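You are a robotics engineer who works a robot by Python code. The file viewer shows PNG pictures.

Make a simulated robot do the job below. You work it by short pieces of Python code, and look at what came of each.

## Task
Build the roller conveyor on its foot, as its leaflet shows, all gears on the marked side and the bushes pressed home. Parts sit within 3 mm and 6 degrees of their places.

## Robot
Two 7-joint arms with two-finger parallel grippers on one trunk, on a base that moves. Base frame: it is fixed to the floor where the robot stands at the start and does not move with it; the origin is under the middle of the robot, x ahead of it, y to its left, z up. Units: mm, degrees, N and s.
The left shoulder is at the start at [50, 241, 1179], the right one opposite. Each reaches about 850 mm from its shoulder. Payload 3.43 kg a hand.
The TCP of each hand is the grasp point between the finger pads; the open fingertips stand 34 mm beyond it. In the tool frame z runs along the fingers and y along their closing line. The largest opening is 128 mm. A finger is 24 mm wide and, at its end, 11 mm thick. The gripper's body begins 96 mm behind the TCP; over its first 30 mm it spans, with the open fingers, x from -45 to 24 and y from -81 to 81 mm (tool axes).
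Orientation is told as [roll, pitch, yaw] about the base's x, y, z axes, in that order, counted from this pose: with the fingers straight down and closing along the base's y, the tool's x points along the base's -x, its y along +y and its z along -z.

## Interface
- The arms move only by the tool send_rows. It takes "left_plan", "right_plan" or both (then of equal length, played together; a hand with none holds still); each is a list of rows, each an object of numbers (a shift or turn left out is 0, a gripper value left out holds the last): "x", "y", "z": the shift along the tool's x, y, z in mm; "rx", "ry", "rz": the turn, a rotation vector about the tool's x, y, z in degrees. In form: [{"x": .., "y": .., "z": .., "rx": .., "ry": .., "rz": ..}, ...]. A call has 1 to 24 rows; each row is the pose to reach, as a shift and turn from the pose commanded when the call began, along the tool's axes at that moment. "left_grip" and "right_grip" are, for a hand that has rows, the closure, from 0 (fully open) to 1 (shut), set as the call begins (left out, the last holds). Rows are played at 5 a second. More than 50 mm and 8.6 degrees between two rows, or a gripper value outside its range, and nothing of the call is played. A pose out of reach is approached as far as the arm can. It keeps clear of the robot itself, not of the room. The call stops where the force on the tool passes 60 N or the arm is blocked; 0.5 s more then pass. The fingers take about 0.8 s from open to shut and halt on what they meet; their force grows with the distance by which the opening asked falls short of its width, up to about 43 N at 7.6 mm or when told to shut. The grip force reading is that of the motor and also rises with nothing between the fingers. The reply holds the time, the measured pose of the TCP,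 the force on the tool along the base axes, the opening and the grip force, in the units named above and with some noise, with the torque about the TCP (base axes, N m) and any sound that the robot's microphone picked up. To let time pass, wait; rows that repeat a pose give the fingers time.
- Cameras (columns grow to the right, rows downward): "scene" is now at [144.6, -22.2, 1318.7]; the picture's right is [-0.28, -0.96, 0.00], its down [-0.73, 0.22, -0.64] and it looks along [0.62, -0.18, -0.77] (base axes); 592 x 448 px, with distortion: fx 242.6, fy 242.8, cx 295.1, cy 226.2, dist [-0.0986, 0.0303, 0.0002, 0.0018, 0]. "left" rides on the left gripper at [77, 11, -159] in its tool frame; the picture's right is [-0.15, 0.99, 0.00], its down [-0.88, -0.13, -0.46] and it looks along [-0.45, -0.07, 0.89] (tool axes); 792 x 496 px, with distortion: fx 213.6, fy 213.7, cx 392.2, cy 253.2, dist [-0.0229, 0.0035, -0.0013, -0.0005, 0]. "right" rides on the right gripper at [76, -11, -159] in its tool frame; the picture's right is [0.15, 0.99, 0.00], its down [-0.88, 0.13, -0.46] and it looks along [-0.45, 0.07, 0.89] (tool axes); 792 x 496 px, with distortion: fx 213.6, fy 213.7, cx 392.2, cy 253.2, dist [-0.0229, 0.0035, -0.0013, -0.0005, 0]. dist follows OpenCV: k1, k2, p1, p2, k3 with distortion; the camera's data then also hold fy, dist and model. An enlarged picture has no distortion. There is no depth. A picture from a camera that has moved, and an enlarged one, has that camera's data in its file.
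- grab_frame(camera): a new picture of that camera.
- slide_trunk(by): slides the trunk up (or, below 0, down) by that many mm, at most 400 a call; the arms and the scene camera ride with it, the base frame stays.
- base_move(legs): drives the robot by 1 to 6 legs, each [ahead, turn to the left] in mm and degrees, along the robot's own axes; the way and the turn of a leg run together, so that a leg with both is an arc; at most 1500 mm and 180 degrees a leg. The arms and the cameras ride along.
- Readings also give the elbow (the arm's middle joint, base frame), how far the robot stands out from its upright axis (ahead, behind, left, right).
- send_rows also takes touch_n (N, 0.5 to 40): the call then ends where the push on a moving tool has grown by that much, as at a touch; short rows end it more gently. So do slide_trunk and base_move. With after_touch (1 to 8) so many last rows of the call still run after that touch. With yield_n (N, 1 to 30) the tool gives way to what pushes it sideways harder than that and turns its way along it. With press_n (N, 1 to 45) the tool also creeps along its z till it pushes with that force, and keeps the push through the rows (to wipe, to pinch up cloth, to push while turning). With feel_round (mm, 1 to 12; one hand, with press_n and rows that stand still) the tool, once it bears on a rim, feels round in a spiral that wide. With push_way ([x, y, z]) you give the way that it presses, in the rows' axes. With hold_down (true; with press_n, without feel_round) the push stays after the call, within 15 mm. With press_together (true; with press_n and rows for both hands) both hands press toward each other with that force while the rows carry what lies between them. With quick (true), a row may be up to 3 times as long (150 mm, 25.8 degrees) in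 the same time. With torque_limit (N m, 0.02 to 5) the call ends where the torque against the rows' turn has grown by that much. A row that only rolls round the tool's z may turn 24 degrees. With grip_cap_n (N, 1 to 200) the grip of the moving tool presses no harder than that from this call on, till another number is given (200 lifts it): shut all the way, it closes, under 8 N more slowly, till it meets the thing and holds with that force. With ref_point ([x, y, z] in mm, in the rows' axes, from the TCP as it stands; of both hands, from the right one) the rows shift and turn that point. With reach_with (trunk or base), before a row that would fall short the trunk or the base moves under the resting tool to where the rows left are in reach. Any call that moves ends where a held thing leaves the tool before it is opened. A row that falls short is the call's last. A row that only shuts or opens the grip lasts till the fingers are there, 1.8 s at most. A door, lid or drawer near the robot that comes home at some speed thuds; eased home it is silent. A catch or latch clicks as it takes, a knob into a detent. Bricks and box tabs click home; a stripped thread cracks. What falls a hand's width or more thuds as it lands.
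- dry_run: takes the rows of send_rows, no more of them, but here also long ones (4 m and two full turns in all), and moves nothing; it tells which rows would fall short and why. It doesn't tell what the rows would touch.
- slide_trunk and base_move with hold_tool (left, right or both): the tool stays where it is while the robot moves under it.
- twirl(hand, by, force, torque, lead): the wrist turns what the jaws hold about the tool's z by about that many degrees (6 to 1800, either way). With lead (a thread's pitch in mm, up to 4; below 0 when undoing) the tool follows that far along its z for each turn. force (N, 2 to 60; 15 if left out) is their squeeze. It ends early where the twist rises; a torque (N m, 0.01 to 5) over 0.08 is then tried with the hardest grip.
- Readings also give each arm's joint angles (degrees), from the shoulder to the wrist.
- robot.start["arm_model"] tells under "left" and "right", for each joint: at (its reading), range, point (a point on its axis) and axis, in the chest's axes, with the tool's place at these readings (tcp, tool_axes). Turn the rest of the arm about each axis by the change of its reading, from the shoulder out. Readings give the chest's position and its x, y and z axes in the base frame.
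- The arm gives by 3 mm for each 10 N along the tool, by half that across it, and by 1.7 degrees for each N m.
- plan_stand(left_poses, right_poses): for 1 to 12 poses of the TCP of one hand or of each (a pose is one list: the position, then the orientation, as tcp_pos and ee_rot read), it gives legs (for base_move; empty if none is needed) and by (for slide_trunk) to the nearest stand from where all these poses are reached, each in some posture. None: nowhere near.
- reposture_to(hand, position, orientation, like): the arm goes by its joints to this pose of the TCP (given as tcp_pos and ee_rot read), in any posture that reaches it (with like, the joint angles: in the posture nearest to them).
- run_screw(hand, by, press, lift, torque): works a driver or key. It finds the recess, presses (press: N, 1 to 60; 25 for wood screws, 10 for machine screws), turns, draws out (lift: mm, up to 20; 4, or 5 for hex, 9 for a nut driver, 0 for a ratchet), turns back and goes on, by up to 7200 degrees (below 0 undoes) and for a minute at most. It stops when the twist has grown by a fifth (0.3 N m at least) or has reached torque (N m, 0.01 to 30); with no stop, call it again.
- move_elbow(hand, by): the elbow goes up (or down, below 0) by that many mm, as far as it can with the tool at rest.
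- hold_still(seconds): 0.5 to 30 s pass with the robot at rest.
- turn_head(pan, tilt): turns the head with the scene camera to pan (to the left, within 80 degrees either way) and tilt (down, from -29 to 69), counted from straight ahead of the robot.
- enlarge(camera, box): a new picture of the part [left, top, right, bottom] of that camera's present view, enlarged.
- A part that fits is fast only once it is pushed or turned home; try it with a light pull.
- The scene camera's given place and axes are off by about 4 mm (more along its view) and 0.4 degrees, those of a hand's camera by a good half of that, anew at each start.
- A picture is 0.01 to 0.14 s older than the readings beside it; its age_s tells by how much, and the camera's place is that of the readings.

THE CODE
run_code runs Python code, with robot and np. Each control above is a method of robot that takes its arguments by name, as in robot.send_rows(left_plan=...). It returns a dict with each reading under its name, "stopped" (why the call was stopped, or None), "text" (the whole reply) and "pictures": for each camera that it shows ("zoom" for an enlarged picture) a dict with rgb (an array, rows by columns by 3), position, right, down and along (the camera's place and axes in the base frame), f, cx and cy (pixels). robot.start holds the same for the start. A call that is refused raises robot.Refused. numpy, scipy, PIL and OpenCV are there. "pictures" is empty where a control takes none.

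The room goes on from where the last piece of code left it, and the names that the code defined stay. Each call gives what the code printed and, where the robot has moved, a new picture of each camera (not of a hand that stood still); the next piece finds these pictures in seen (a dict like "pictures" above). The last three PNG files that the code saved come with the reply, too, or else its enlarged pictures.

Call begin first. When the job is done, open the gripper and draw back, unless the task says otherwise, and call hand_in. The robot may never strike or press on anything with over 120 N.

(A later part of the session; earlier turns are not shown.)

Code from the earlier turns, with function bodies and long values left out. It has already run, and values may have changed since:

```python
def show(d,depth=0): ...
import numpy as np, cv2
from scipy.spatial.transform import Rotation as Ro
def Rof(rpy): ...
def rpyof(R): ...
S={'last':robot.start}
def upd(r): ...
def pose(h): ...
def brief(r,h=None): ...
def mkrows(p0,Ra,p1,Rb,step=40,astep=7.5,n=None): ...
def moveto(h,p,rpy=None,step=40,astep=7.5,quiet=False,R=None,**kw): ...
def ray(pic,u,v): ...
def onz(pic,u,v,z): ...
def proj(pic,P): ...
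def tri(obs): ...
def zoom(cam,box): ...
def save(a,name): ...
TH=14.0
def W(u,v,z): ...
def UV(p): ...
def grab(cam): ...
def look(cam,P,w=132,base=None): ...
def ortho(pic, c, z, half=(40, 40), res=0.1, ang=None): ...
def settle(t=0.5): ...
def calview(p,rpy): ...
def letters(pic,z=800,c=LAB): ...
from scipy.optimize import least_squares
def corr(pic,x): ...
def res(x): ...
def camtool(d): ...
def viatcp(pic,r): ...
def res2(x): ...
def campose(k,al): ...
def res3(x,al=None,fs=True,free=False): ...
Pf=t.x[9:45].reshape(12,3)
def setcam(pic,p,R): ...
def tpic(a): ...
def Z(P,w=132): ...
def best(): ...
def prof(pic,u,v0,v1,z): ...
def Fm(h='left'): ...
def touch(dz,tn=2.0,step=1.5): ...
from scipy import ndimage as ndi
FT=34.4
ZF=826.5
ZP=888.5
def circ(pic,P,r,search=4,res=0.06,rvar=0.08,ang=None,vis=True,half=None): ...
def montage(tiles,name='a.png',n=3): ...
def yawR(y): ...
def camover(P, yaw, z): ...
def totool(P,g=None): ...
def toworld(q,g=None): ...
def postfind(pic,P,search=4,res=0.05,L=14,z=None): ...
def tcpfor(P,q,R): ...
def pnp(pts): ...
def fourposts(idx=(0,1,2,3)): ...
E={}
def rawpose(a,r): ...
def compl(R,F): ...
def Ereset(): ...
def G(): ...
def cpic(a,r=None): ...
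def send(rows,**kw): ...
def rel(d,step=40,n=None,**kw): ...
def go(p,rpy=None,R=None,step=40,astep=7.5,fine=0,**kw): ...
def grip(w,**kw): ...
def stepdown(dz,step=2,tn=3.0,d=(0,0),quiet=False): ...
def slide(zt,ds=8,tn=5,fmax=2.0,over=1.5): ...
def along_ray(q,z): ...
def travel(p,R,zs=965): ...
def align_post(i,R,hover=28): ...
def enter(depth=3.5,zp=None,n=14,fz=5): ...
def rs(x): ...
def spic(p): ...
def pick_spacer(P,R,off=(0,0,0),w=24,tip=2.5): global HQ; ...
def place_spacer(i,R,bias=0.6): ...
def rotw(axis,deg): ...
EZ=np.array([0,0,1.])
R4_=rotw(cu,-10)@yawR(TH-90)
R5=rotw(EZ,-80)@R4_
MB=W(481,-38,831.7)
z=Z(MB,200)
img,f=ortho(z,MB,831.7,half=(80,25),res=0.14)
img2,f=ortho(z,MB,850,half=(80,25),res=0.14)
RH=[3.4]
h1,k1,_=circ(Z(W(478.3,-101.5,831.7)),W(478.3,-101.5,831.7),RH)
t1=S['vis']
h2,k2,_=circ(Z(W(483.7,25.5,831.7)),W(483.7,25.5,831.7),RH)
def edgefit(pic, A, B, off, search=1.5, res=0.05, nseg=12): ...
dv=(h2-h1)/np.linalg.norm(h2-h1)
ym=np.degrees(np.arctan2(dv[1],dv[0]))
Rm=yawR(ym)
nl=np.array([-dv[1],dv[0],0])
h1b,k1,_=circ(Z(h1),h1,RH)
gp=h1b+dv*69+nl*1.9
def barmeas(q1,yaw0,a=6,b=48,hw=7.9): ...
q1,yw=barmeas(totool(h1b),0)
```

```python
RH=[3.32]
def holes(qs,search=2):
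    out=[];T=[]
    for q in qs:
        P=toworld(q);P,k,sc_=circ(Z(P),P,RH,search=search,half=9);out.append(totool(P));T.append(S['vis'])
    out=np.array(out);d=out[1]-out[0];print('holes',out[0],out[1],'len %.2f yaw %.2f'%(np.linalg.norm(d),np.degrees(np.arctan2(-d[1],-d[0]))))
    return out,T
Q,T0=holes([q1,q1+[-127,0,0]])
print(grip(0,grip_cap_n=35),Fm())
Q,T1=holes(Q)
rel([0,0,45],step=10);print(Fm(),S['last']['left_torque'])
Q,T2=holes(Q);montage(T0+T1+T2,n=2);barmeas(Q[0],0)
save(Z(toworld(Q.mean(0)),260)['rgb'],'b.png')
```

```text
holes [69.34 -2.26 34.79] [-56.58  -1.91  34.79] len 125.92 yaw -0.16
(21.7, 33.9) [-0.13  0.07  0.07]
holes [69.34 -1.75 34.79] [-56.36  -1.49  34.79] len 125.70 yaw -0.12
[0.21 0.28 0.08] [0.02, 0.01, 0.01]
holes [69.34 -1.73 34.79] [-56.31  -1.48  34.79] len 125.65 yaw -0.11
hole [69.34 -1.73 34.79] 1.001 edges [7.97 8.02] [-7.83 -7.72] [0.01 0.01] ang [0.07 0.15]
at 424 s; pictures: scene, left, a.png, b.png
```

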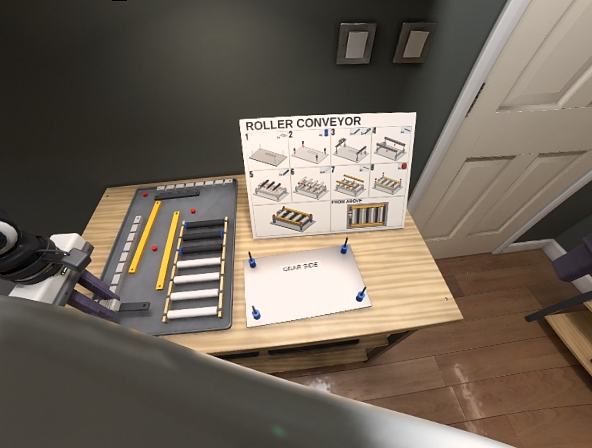

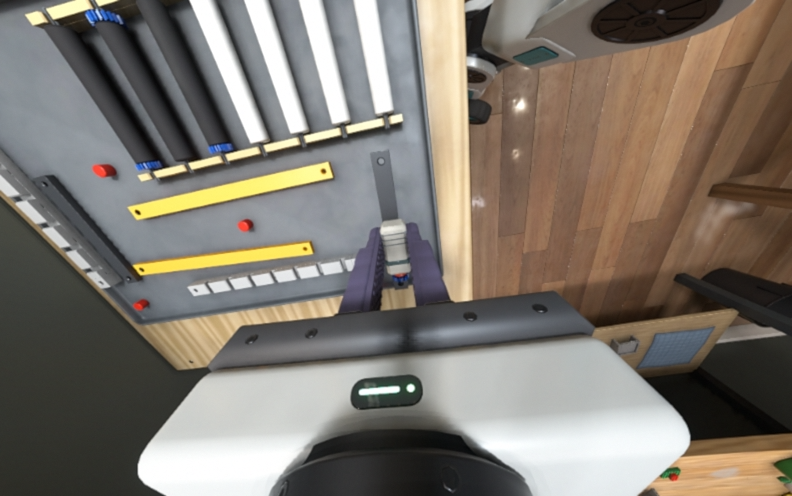

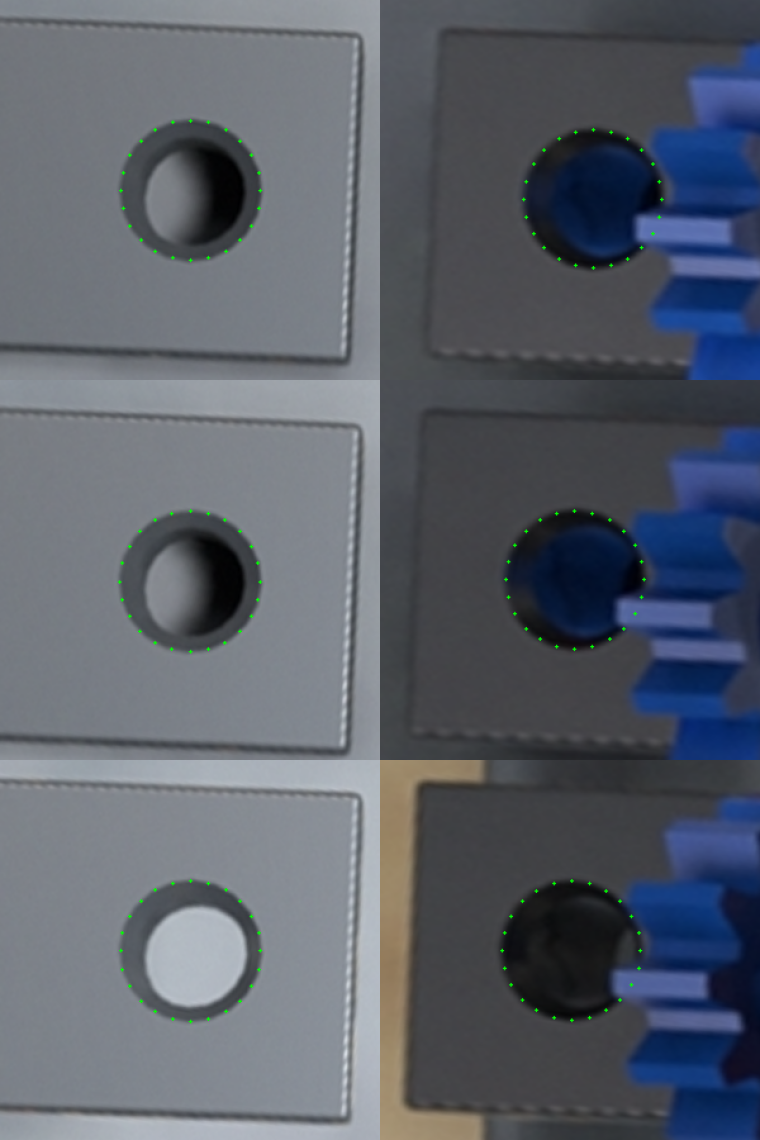

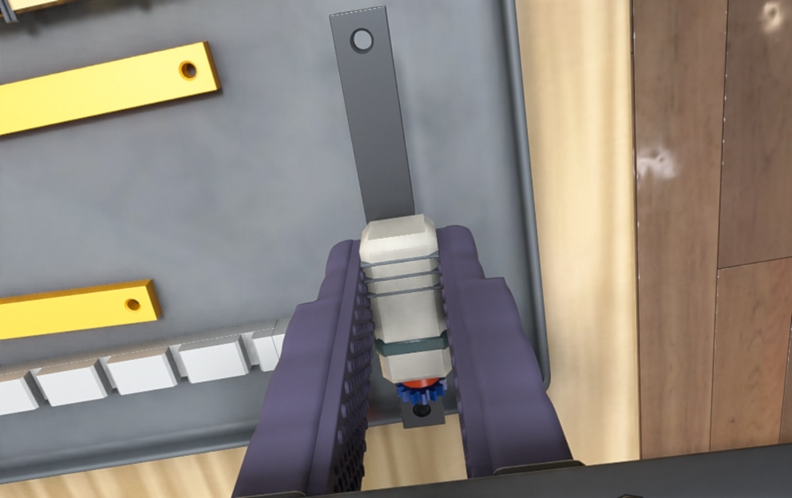

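```python
POSTM=Pf[8:12].copy();POSTM[:,2]=ZP
# rigid rectangle model
cen=POSTM.mean(0);eF=(POSTM[1]-POSTM[0]+POSTM[3]-POSTM[2]);eL=(POSTM[0]-POSTM[2]+POSTM[1]-POSTM[3])
a1=np.degrees(np.arctan2(eF[1],eF[0]));a2=np.degrees(np.arctan2(eL[1],eL[0]))-90;print(a1,a2,np.linalg.norm(eF)/2,np.linalg.norm(eL)/2)
FY=(a1+3*a2)/4;DA,DB=127.0,230.6
def mkposts(c,fy):
    fu=np.array([np.cos(np.radians(fy)),np.sin(np.radians(fy)),0]);fv=np.array([-fu[1],fu[0],0])
    return np.array([c+fu*a*DA/2+fv*b*DB/2 for a,b in ((-1,1),(1,1),(-1,-1),(1,-1))])
POST=mkposts(cen,FY)
def footpose(idx,search=3,show=True):
    g=S['g'];ms=[];T=[]
    for i in idx:
        Pm_,sc_=postfind(Z(POST[i]),POST[i],search=search);T.append(S['vis']);ms.append((i,Pm_,sc_))
    o=g['position'];c0=POST.mean(0)
    def model(x): return (POST-c0)@Ro.from_rotvec(np.radians(x[3:])).as_matrix().T+c0+x[:3]
    def rs(x):
        M=model(x);out=[]
        for i,Pm_,sc_ in ms:
            d=(Pm_-o)/np.linalg.norm(Pm_-o);out.append(np.cross(d,M[i]-o)/(0.07+0.0008*np.linalg.norm((M[i]-o)[:2])))
        return np.r_[np.concatenate(out),x[:3]/[3,3,0.9],x[3:]/[0.2,0.2,1.0]]
    t=least_squares(rs,np.zeros(6),loss='soft_l1',f_scale=2);M=model(t.x)
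    print('foot',t.x,'res',[(i,round(float(np.linalg.norm(t.fun[3*k:3*k+3])),1),round(sc_,1)) for k,(i,_,sc_) in enumerate(ms)])
    if show: montage(T,n=4)
    return M
QB=np.array([Q[0]+[0,0,8.4],Q[0]+[0,0,8.4]+(Q[1]-Q[0])/np.linalg.norm(Q[1]-Q[0])*DA])
def barpose(Pa,Pb,h):
    # hand pose (upright) that puts bottom holes QB over Pa,Pb, h above
    d=Pb-Pa;q=QB[1]-QB[0];psi=np.degrees(np.arctan2(d[1],d[0])-np.arctan2(q[1],-q[0]));R=yawR(psi)
    return (Pa+Pb)/2+[0,0,h]-R@QB.mean(0),R
HQ=QB.mean(0)
p,R=barpose(POST[0],POST[1],12)
go(W(520,-60,965),step=25);go(W(540,-200,965),R=R)
fu=np.array([np.cos(np.radians(FY)),np.sin(np.radians(FY)),0]);fv=np.array([-fu[1],fu[0],0])
go(p+fv*18+[0,0,15],R=R);go(p+fv*18,R=R)
M=footpose((0,2,3));save(Z(toworld(Q.mean(0)),300)['rgb'],'b.png')
```

```text
16.821846806252452 16.79547937498495 127.07892465175556 230.6444909755743
foot [-0.8   0.41 -0.22  0.03 -0.01  0.05] res [(0, 0.0, np.float64(2.7)), (2, 0.2, np.float64(3.9)), (3, 0.1, np.float64(2.9))]
at 432 s; pictures: scene, left, a.png, b.png
```

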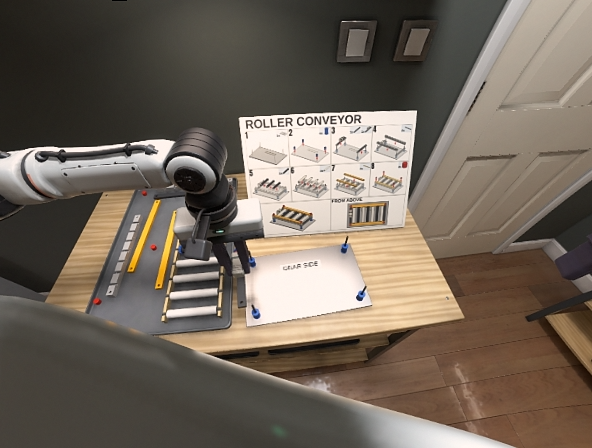

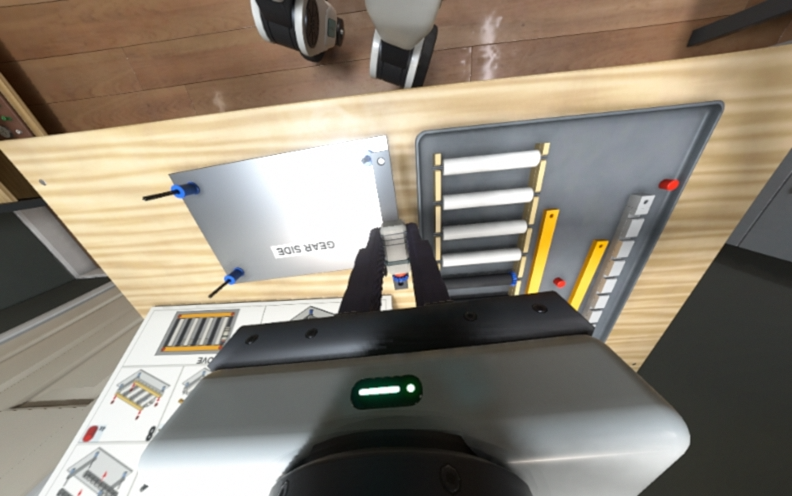

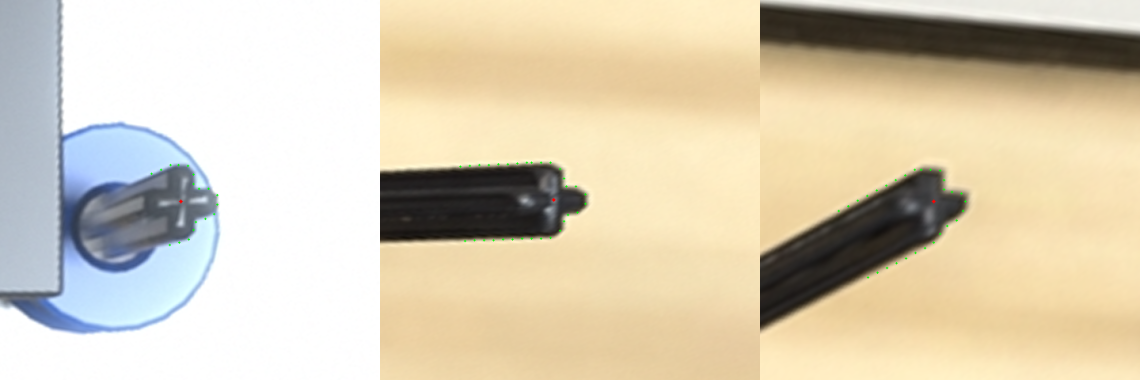

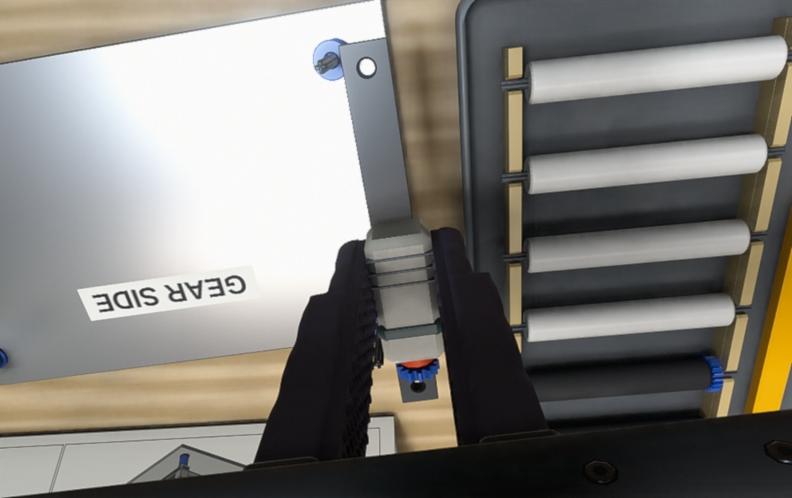

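```python
p,R=barpose(M[0],M[1],3.0)
go(p,R=R,step=8)
M=footpose((2,3),show=False)
print([UV(M[i]-toworld(QB[i])) for i in (0,1)])
z=Z(toworld(QB[0]));Pm,sc_=postfind(z,M[0],search=1.5);t1=S['vis'];print(UV(Pm-toworld(QB[0])),sc_)
t2=cv2.resize(ortho(z,toworld(QB[0]),toworld(QB[0])[2],half=(6,6),res=0.04,ang=FY)[0],(380,380))
montage([t1,t2]);save(zoom('scene',[205,225,305,330])['rgb'],'b.png')
```

```text
foot [-0.27  1.94 -0.97  0.07  0.06 -0.14] res [(2, 0.4, np.float64(3.9)), (3, 0.5, np.float64(2.9))]
[array([ 1.46,  1.74, -3.72]), array([ 1.49,  1.29, -3.85])]
[ 1.06  0.87 -2.96] 1.8372875452041626
at 433 s; pictures: scene, left, a.png, b.png
```

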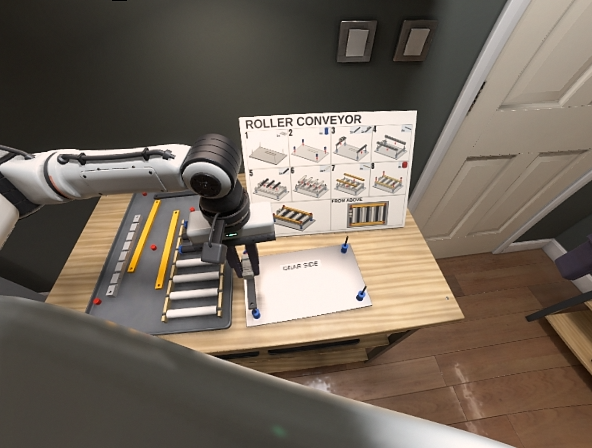

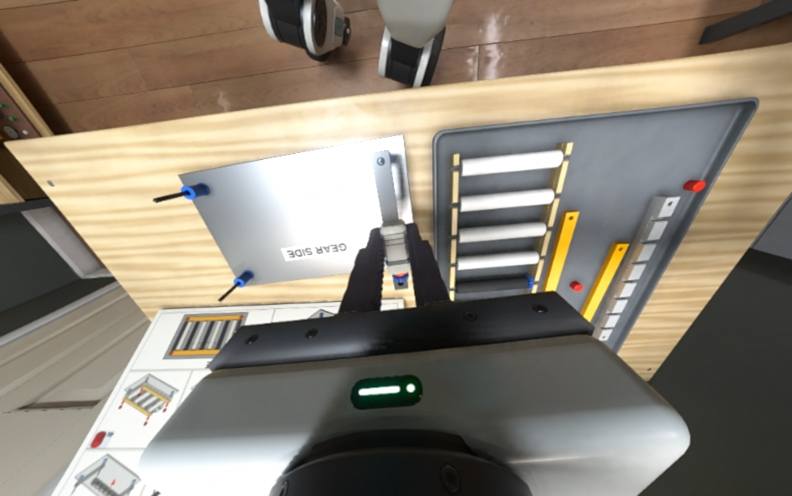

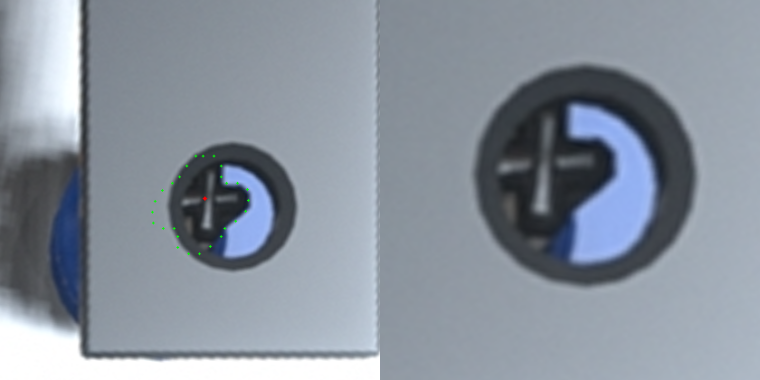

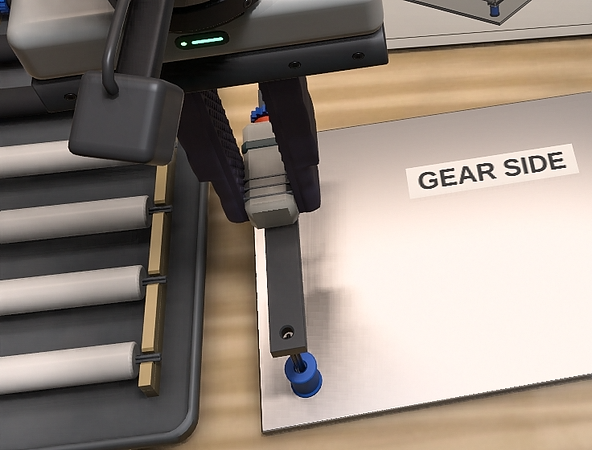

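```python
def nearhole(i=0):
    Pq=toworld(QB[0]);z=Z(Pq);Pm,sc_=postfind(z,Pq,search=1.8)
    S['vis2']=cv2.resize(ortho(z,Pq,Pq[2],half=(6,6),res=0.04,ang=FY)[0],(380,380))
    return Pm-Pq
T=[]
for k in range(2):
    settle(1.5);G();d=nearhole();T.append(S['vis2']);M=footpose((2,3),show=False);print(UV(d),[UV(M[i]-toworld(QB[i])) for i in (0,1)])
rel(W(0.9,0.9,0))
for k in range(2):
    d=nearhole();T.append(S['vis2']);M=footpose((2,3),show=False);print(UV(d),[UV(M[i]-toworld(QB[i])) for i in (0,1)]);settle(1.5);G()
montage(T,n=4)
```

```text
foot [-0.28  2.01 -0.99  0.07  0.06 -0.14] res [(2, 0.4, np.float64(3.9)), (3, 0.5, np.float64(2.9))]
[ 1.02  0.85 -2.96] [array([ 1.46,  1.81, -3.74]), array([ 1.49,  1.36, -3.87])]
foot [-0.31  1.95 -1.01  0.07  0.06 -0.12] res [(2, 0.4, np.float64(3.9)), (3, 0.5, np.float64(2.9))]
[ 1.02  0.85 -2.96] [array([ 1.4 ,  1.74, -3.75]), array([ 1.42,  1.32, -3.88])]
foot [ 0.19  2.6  -0.8   0.07  0.04 -0.12] res [(2, 0.3, np.float64(4.0)), (3, 0.4, np.float64(2.9))]
[ 1.03  0.85 -3.05] [array([ 1.47,  1.65, -3.68]), array([ 1.49,  1.22, -3.79])]
foot [ 0.19  2.6  -0.8   0.07  0.04 -0.12] res [(2, 0.3, np.float64(4.0)), (3, 0.4, np.float64(2.9))]
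[ 1.01  0.85 -3.05] [array([ 1.47,  1.65, -3.68]), array([ 1.5 ,  1.21, -3.8 ])]
at 440 s; pictures: scene, a.png
```

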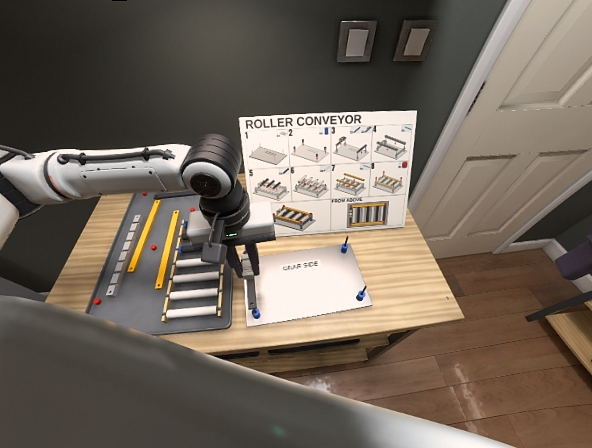

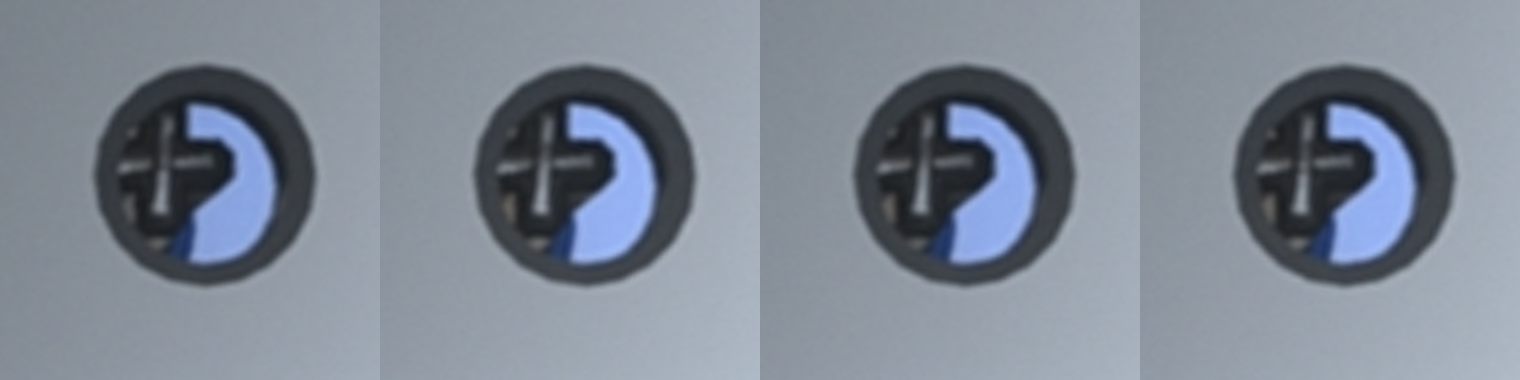

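```python
T=[]
for d_ in [(0.3,0.3),(0.3,0.3),(0.3,0.3),(-0.3,-0.3),(-0.3,-0.3),(-0.3,-0.3),(-0.3,-0.3),(-0.3,-0.3)]:
    rel(W(*d_,0));d=nearhole();T.append(S['vis2']);print(d_,UV(d),S['last']['left_joint angles'],UV(S['last']['left_tcp_pos']),S['last']['chest position'])
montage(T,n=4)
```

```text
(0.3, 0.3) [ 0.34  0.22 -3.09] [74.6, 51.0, -81.8, 128.3, 80.1, -92.7, 100.8] [ 517.63 -329.62  934.6 ] [216.9, -328.8, 1211.4]
(0.3, 0.3) [ 0.29  0.21 -3.12] [74.6, 51.0, -81.8, 128.3, 80.1, -92.7, 100.8] [ 517.63 -329.62  934.6 ] [216.9, -328.8, 1211.4]
(0.3, 0.3) [-0.79 -0.69 -3.21] [74.6, 51.2, -81.7, 128.1, 80.1, -92.6, 100.5] [ 518.75 -327.63  935.1 ] [216.9, -328.8, 1211.4]
(-0.3, -0.3) [-0.77 -0.69 -3.28] [74.6, 51.2, -81.7, 128.1, 80.1, -92.6, 100.5] [ 518.72 -327.73  935.1 ] [216.9, -328.8, 1211.4]
(-0.3, -0.3) [-0.58  0.47 -3.28] [74.6, 51.0, -81.7, 128.0, 80.0, -92.7, 100.6] [ 518.77 -330.01  934.1 ] [216.9, -328.8, 1211.4]
(-0.3, -0.3) [-0.6   0.42 -3.29] [74.6, 51.0, -81.7, 128.0, 80.0, -92.7, 100.6] [ 518.8  -329.91  934.2 ] [216.9, -328.8, 1211.4]
(-0.3, -0.3) [ 0.33  0.17 -3.17] [74.6, 51.0, -81.8, 128.2, 80.0, -92.7, 100.8] [ 517.2  -328.89  934.1 ] [216.9, -328.8, 1211.4]
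(-0.3, -0.3) [ 0.53  1.28 -3.17] [74.5, 50.8, -81.8, 128.1, 79.9, -92.7, 100.9] [ 517.2  -329.72  934.7 ] [216.9, -328.8, 1211.4]
at 448 s; pictures: scene, a.png
```

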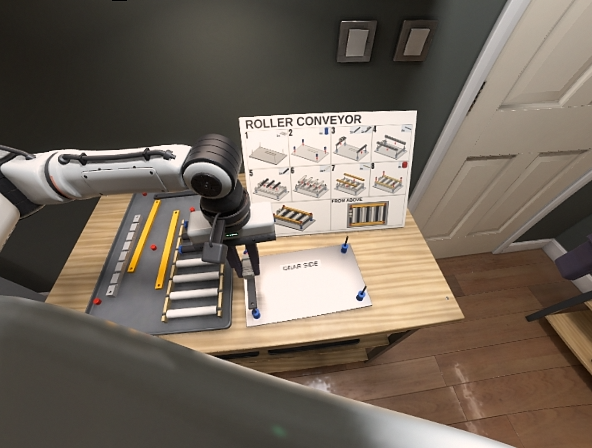

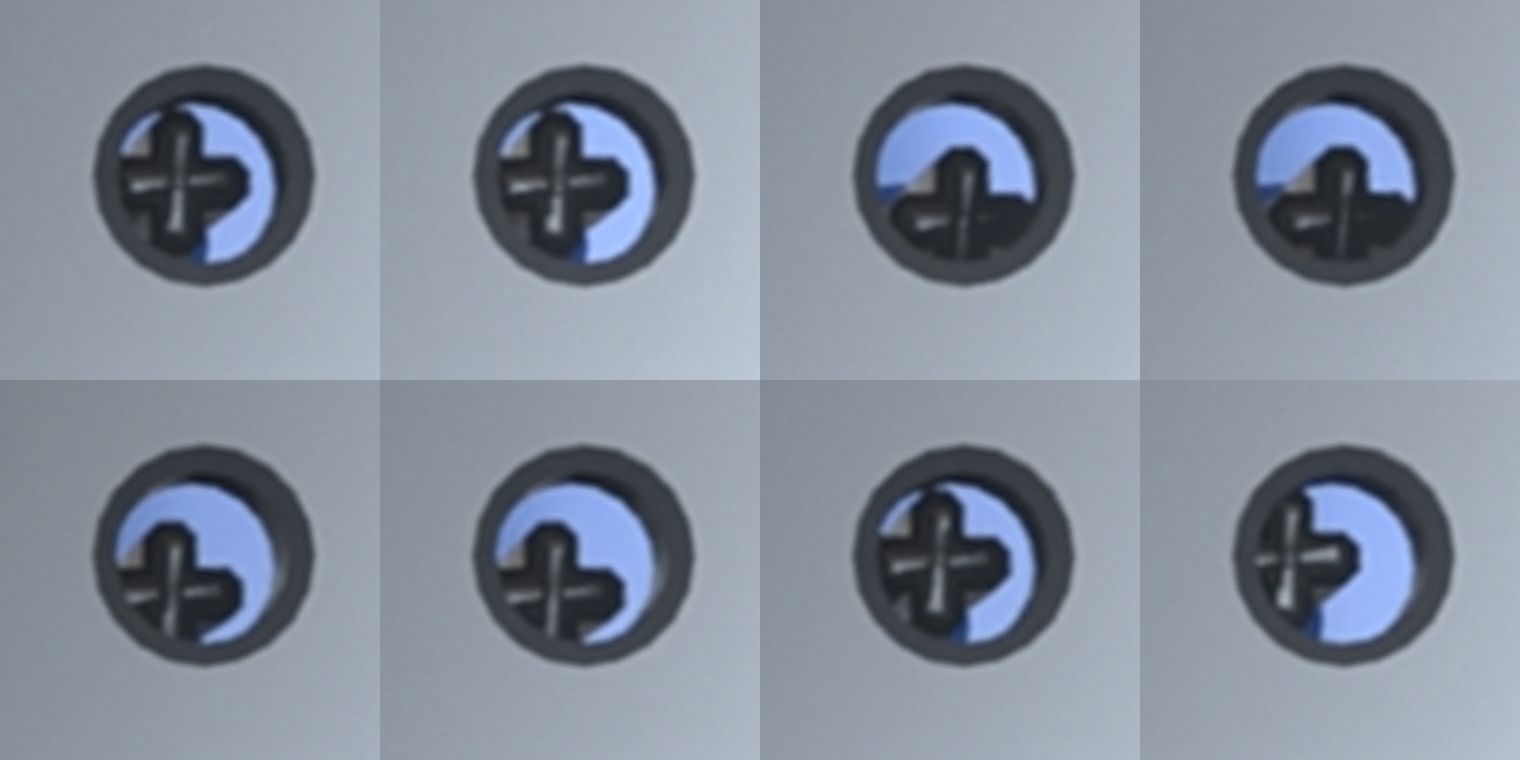

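```python
def Tm(n=1):
    Ts=[S['last']['left_torque']]
    for k in range(n-1): Ts.append(settle()['left_torque'])
    return np.mean(Ts,0)
def relyaw(d,dyaw,step=2,**kw):
    return send(mkrows(E['p'],E['R'],E['p']+np.array(d,float),rotw(EZ,dyaw)@E['R'],step),**kw)
def state(tag=''): print('  '+tag,UV(toworld(HQ)),'yaw %.2f'%rpyof(E['R'])[2],'F',UV(Fm()),'T',UV(S['last']['left_torque']))
def follow(gain=0.16):
    F=Fm();Tq=Tm(2)
    lat=np.clip(F[:2]*gain,-0.6,0.6)*(np.linalg.norm(F[:2])>0.7)
    dy=float(np.clip(Tq[2]*1.3,-0.25,0.25))*(abs(Tq[2])>0.05)
    return F,lat,dy
def enter2(depth=3.5,n=14,fz=4.5):
    for k in range(n):
        F,lat,dy=follow(); z=toworld(HQ)[2]
        if z<ZP-depth and F[2]<2.5: return True
        dz=0.7 if F[2]<2 else (0.4 if F[2]<fz else (0 if F[2]<fz+2 else -0.6))
        relyaw([lat[0],lat[1],-dz],dy); state('enter')
    return False
def slide2(zt,ds=5,tn=5,fmax=2.5,over=2.0):
    for n in range(30):
        F,lat,dy=follow(0.13); z=toworld(HQ)[2]; rem=z-zt
        if rem<2.0 and F[2]>fmax or rem<-over: break
        if F[2]>9: print('blocked');break
        dz=min(ds,max(rem-1.0,0.7))
        if F[2]>4: dz=0.3
        r=relyaw([lat[0],lat[1],-dz],dy,step=1.5,touch_n=tn); state('STOP' if r['stopped'] else 'slide')
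    return toworld(HQ)[2]-zt
rel(W(0.8,1.0,0));d=nearhole();print(UV(d));M=footpose((0,2,3));print([UV(M[i]-toworld(QB[i])) for i in (0,1)])
stepdown(7,step=1,tn=2.5);state()
ok=enter2();print(ok)
save(Z(toworld(Q.mean(0)),260)['rgb'],'b.png')
```

```text
[-0.58  0.37 -3.09]
foot [-0.36  1.11 -0.14  0.03 -0.04  0.07] res [(0, 0.0, np.float64(1.6)), (2, 0.3, np.float64(4.1)), (3, 0.3, np.float64(3.0))]
[array([-0.57,  0.32, -3.24]), array([-0.56,  0.23, -3.18])]
  down 7.0 STOP [ 512.93 -330.25  887.97] F [-0.32 -0.11 -0.06] T [-0.02, 0.0, -0.01]
   [ 512.93 -330.25  887.97] yaw 16.76 F [-0.34 -0.03 -0.06] T [-0.02  0.   -0.01]
  enter [ 512.68 -330.24  887.49] yaw 16.80 F [ 0.12 -0.09 -0.56] T [0.   0.02 0.  ]
  enter [ 512.37 -330.43  887.04] yaw 16.80 F [-0.19  0.15 -0.41] T [-0.   -0.02 -0.01]
  enter [ 512.22 -330.52  886.64] yaw 16.80 F [ 0.28  0.12 -0.4 ] T [-0.04  0.02  0.06]
  enter [ 512.22 -330.56  885.85] yaw 16.80 F [ 1.    0.06 -0.37] T [-0.02 -0.08  0.02]
  enter [ 512.13 -330.73  885.13] yaw 16.80 F [ 0.78 -0.32 -0.36] T [-0.01  0.01  0.04]
  enter [ 512.17 -330.88  884.45] yaw 16.80 F [ 0.09 -0.63 -0.55] T [-0.02  0.    0.  ]
True
at 459 s; pictures: scene, left, a.png, b.png
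```

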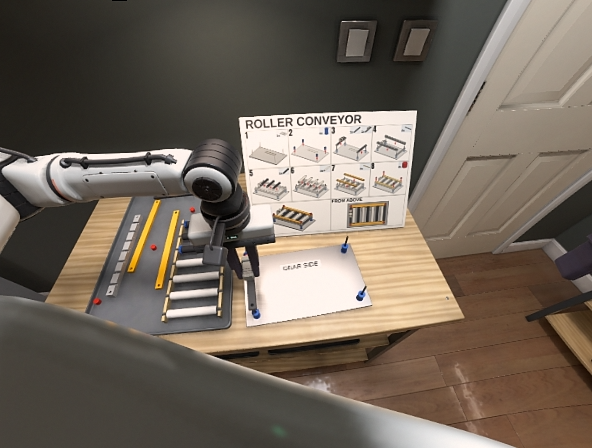

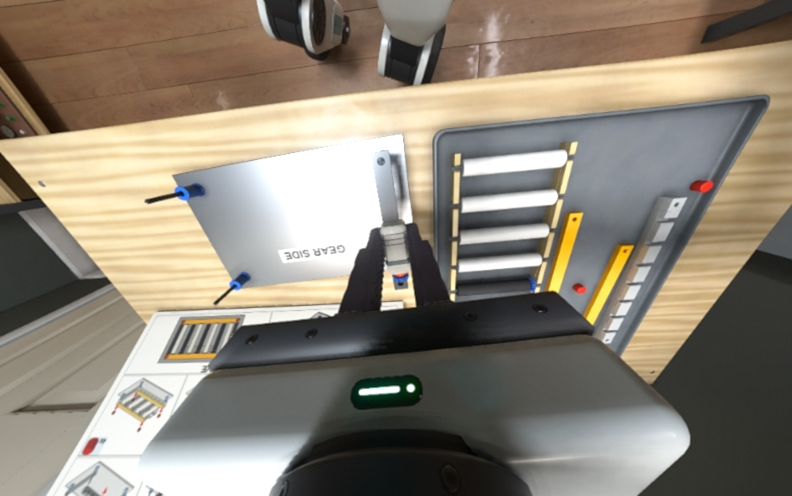

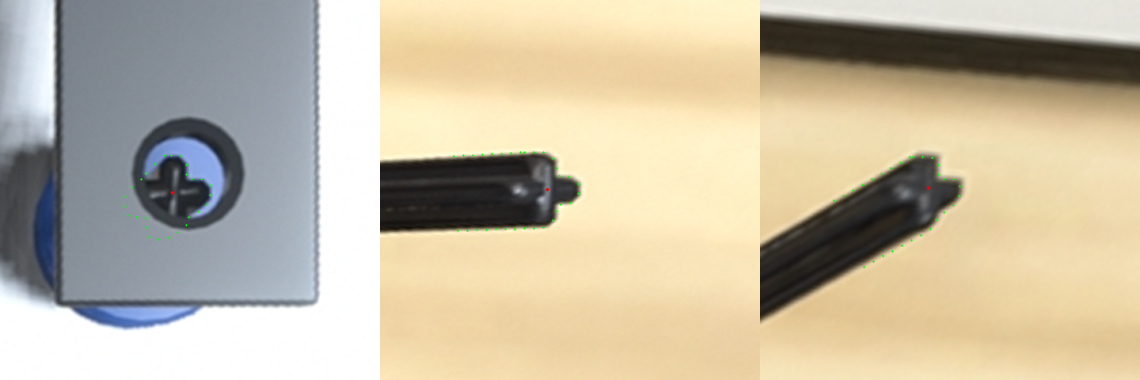

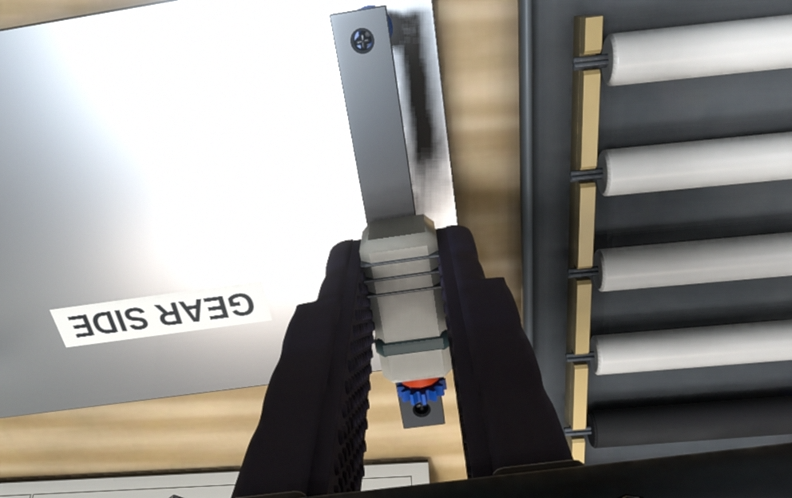

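```python
e=slide2(ZF+24);print(e)
if abs(e)<2.5:
    print(grip(40));r=rel([0,0,65],step=12,touch_n=6);print(r['stopped'])
save(Z(POST[:2].mean(0)-[0,0,30],260)['rgb'],'a.png');save(zoom('scene',[205,225,305,330])['rgb'],'b.png')
```

```text
slide [ 512.17 -330.89  879.52] yaw 16.79 F [-0.24 -0.09 -0.33] T [-0.02 -0.    0.03]
  slide [ 512.17 -330.86  874.64] yaw 16.80 F [-0.23  0.11 -0.56] T [-0.02 -0.   -0.01]
  slide [ 512.23 -330.91  869.62] yaw 16.80 F [-0.39 -0.37 -0.39] T [ 0.01  0.01 -0.03]
  slide [ 512.17 -330.88  864.62] yaw 16.79 F [-0.32 -0.05 -0.44] T [-0.01 -0.05 -0.01]
  slide [ 511.83 -330.88  859.84] yaw 16.78 F [-2.2   0.28  0.49] T [-0.01  0.09  0.05]
  slide [ 511.83 -330.96  854.84] yaw 16.78 F [-0.22  0.47 -0.51] T [ 0.03 -0.02  0.02]
  slide [ 511.87 -330.94  851.54] yaw 16.78 F [-0.29  0.54 -0.38] T [-0.01 -0.01  0.04]
  slide [ 511.92 -330.96  850.61] yaw 16.80 F [-0.02  0.47 -0.9 ] T [0.03 0.03 0.02]
  slide [ 511.96 -331.01  850.97] yaw 16.80 F [-0.16  0.53  2.7 ] T [ 0.05 -0.02  0.03]
0.4692327019760114
(40.0, 0.0)
None
at 483 s; pictures: scene, left, a.png, b.png
```

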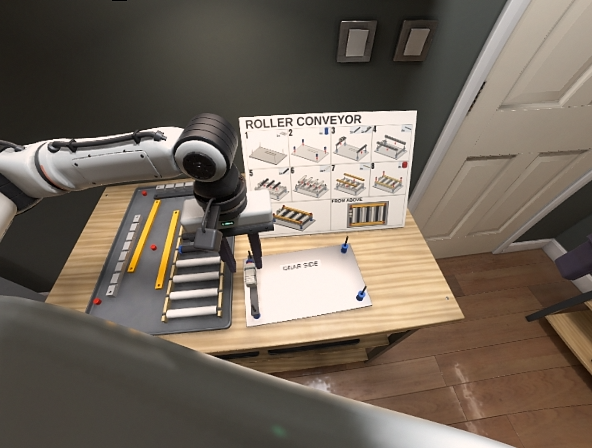

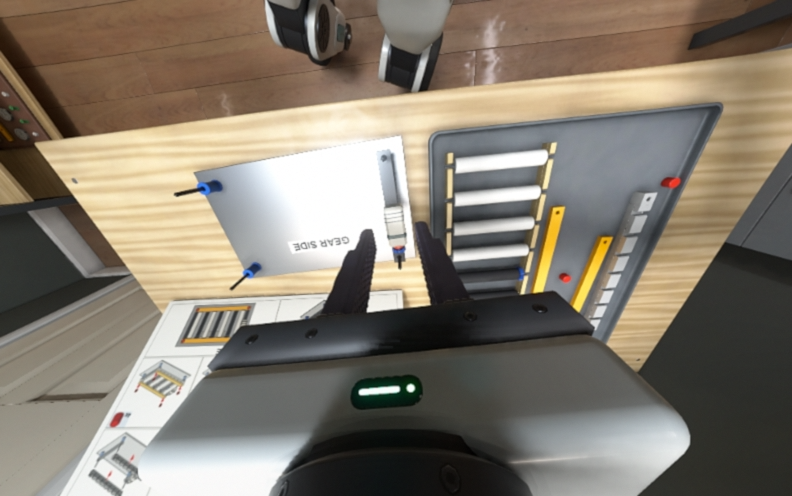

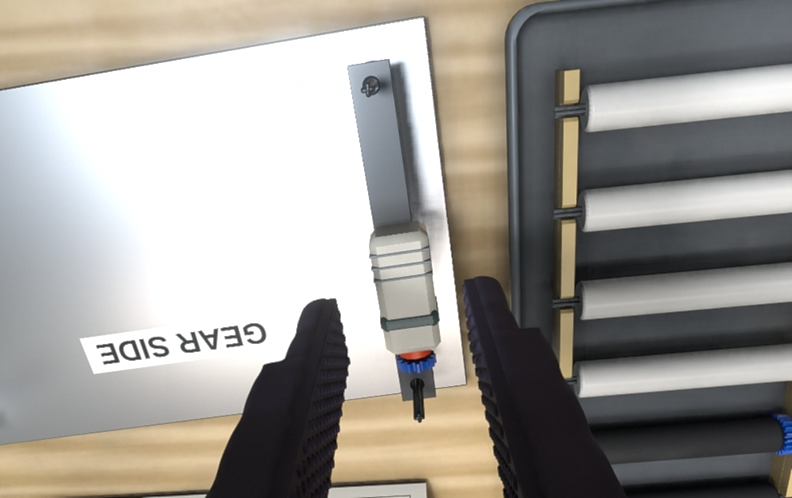

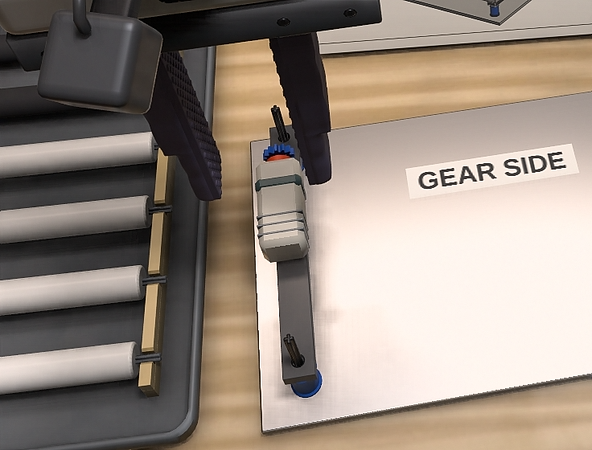

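```python
go(W(540,-300,980),step=25)
r=upd(robot.base_move(legs=[[0,-20]]));brief(r,'left');print(r['robot x, y, heading'],r['chest position'],r['trunk travel left (down, up)'])
upd(robot.turn_head(pan=32,tilt=50));settle();Ereset();G()
go(W(540,-440,965),[0,0,FY]);M=footpose((0,1,2,3),search=5)
grip(128)
go(W(640,-150,980),[0,0,TH]);go(W(720,120,1000),[0,0,TH])
z=Z(W(950,400,0),200);save(z['rgb'],'b.png');WZ=z
```

```text
left p [630.7, -300.5, 980.6] rot [-0.1, 0.2, -3.2] F [-0.4, 0.5, 0.1] T [0.0, -0.04, 0.0] w 40.0 gf 0.0
[216.4, -328.4, -27.5] [217.0, -328.7, 1211.4] [-383.0, 18.0]
foot [ 1.06  0.54  0.34  0.08 -0.11  0.08] res [(0, 0.4, np.float64(3.5)), (1, 0.6, np.float64(2.6)), (2, 0.5, np.float64(3.5)), (3, 0.6, np.float64(2.7))]
at 496 s; pictures: scene, right, left, a.png, b.png
```

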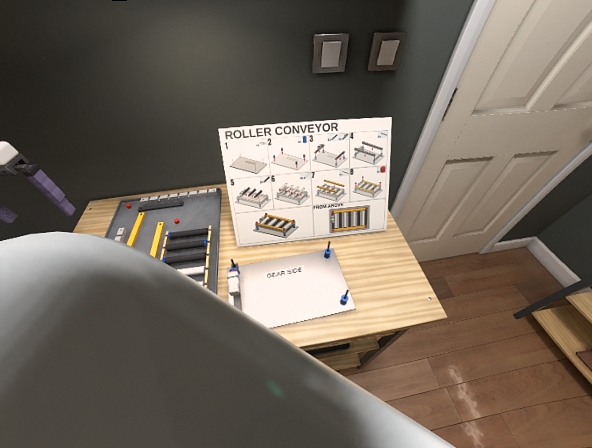

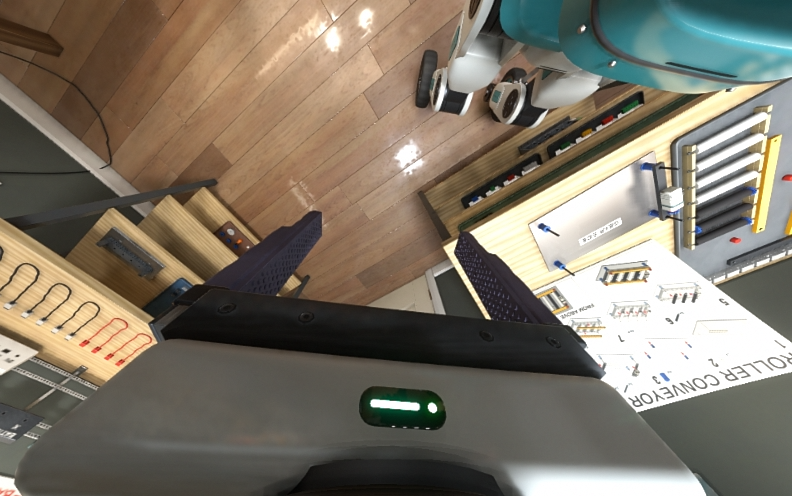

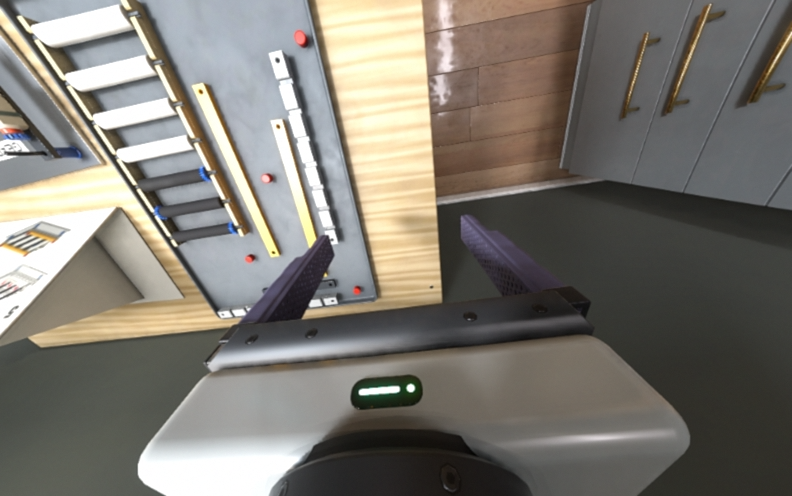

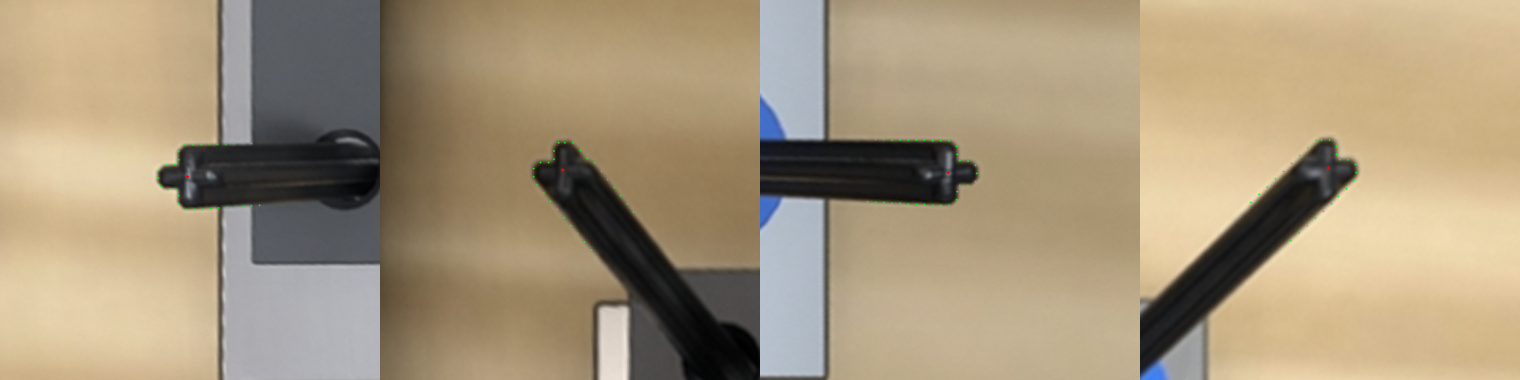

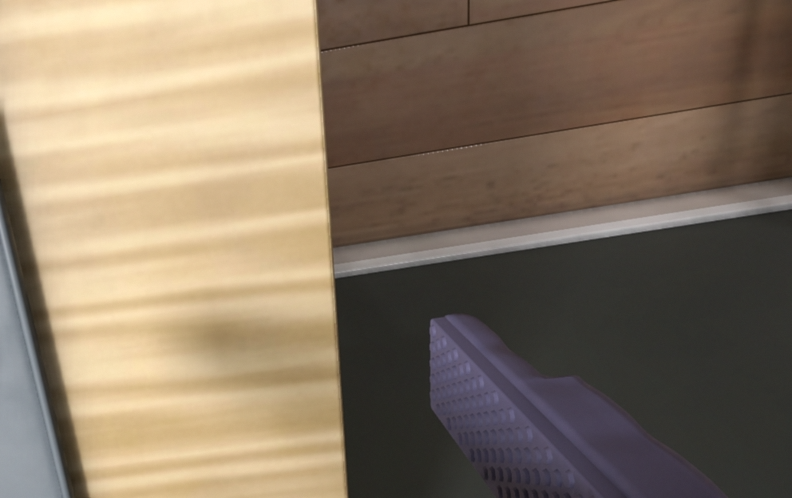

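```python
for uv in ((335,246),(790,178)): print('skirt foot',UV(onz(WZ,*uv,0)))
for z_ in (70,90,110): print(z_,UV(onz(WZ,337,264,z_)),UV(onz(WZ,337,277,z_)))
print('table corner',UV(onz(S['g'],442,303,821)))
grip(24)
Rb=yawR(TH+90)
go(W(740,-60,960),R=Rb);go(W(830,-80,915),R=Rb)
print(S['last']['left_joint angles'])
b1,k1,_=circ(Z(W(853,-151,831.7)),W(853,-151,831.7),RH);t1=S['vis'];print(UV(b1),k1)
save(Z(W(860,-100,835),300)['rgb'],'a.png');save(zoom('scene',[80,100,240,221])['rgb'],'b.png')
```

```text
skirt foot [929.41 322.79   0.  ]
skirt foot [934.19 923.42   0.  ]
70 [935.68 312.25  70.  ] [952.82 311.19  70.  ]
90 [930.26 308.9   90.  ] [947.08 307.86  90.  ]
110 [924.84 305.55 110.  ] [941.34 304.53 110.  ]
table corner [938.54 183.75 821.  ]
[68.1, 90.9, -80.9, 68.9, 95.0, -78.0, 109.2]
[ 855.4  -149.99  831.7 ] 1.0018554613555555
at 505 s; pictures: scene, left, a.png, b.png
```

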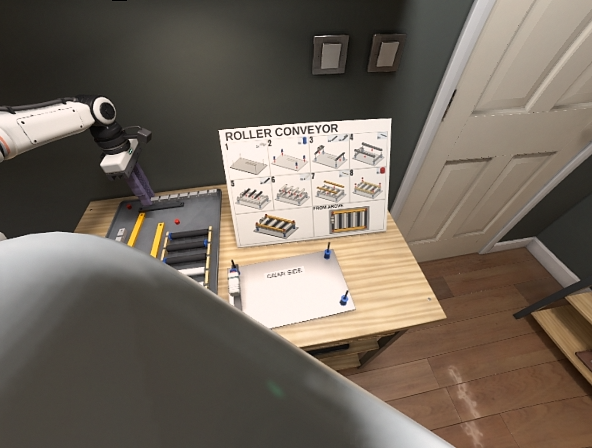

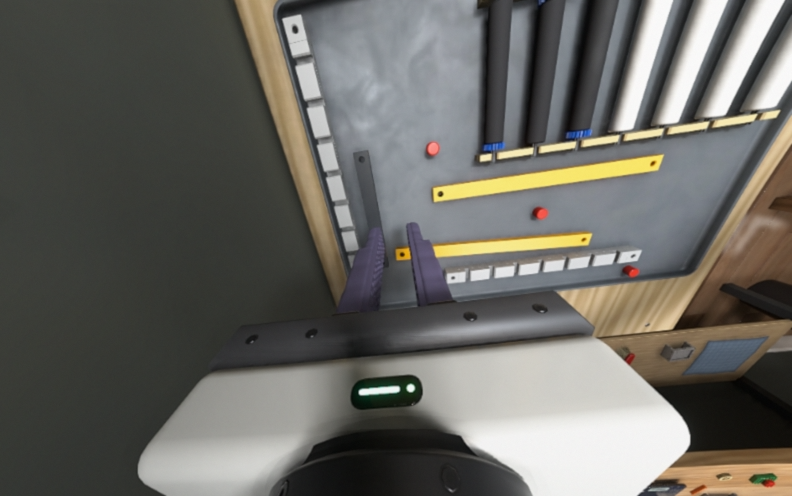

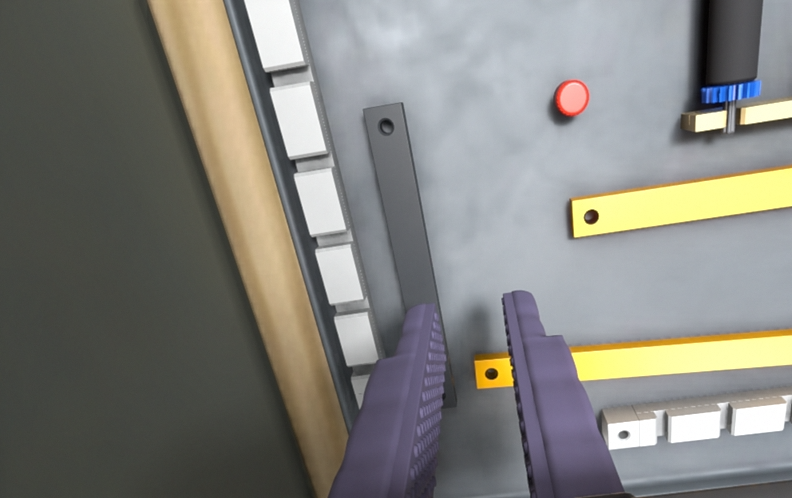

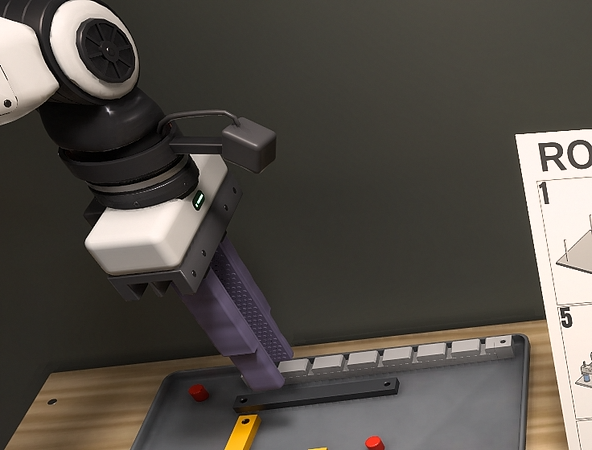

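```python
tg=tpic(S['g'])
def onplane(pic,u,v,ax,val):
    o,d=ray(pic,u,v);return o+d*(val-o[ax])/d[ax]
print('body',onplane(tg,237,325,2,-96),onplane(tg,555,292,2,-96),onplane(tg,208,367,0,24),onplane(tg,594,331,0,24),onplane(tg,139,462,0,24),onplane(tg,689,440,0,24))
gp=b1+W(0,63.5,0)
go([gp[0],gp[1],846+FT],R=Rb,fine=1,step=15,touch_n=5)
Q,T0=holes([totool(b1),totool(b1+W(0,127,0))],search=3)
img,f=ortho(Z(toworld(Q[0])+W(15,20,0),160),toworld(Q[0])+W(15,20,0),839.7,half=(40,35),res=0.1);
print([UV(toworld(q)) for q in Q]);montage(T0);save(img,'b.png')
A=toworld(Q[0]);A[2]=839.7
print(edgefit(Z(A+W(24,10,0)),A+W(0,12,0),A+W(0,22,0),-24,search=3,nseg=5))
```

```text
body [ 24.95 -62.76 -96.  ] [ 23.41  62.85 -96.  ] [  24.    -61.25 -114.28] [  24.     61.5  -115.15] [  24.    -58.6  -138.92] [  24.     58.03 -141.05]
holes [62.36  0.43 48.62] [-64.32   0.38  48.61] len 126.69 yaw 0.02
[array([ 855.07, -149.18,  831.7 ]), array([855.1 , -22.49, 831.7 ])]
(array([-24.16, -24.15]), np.float64(0.004099086184268453))
at 508 s; pictures: scene, left, a.png, b.png
```

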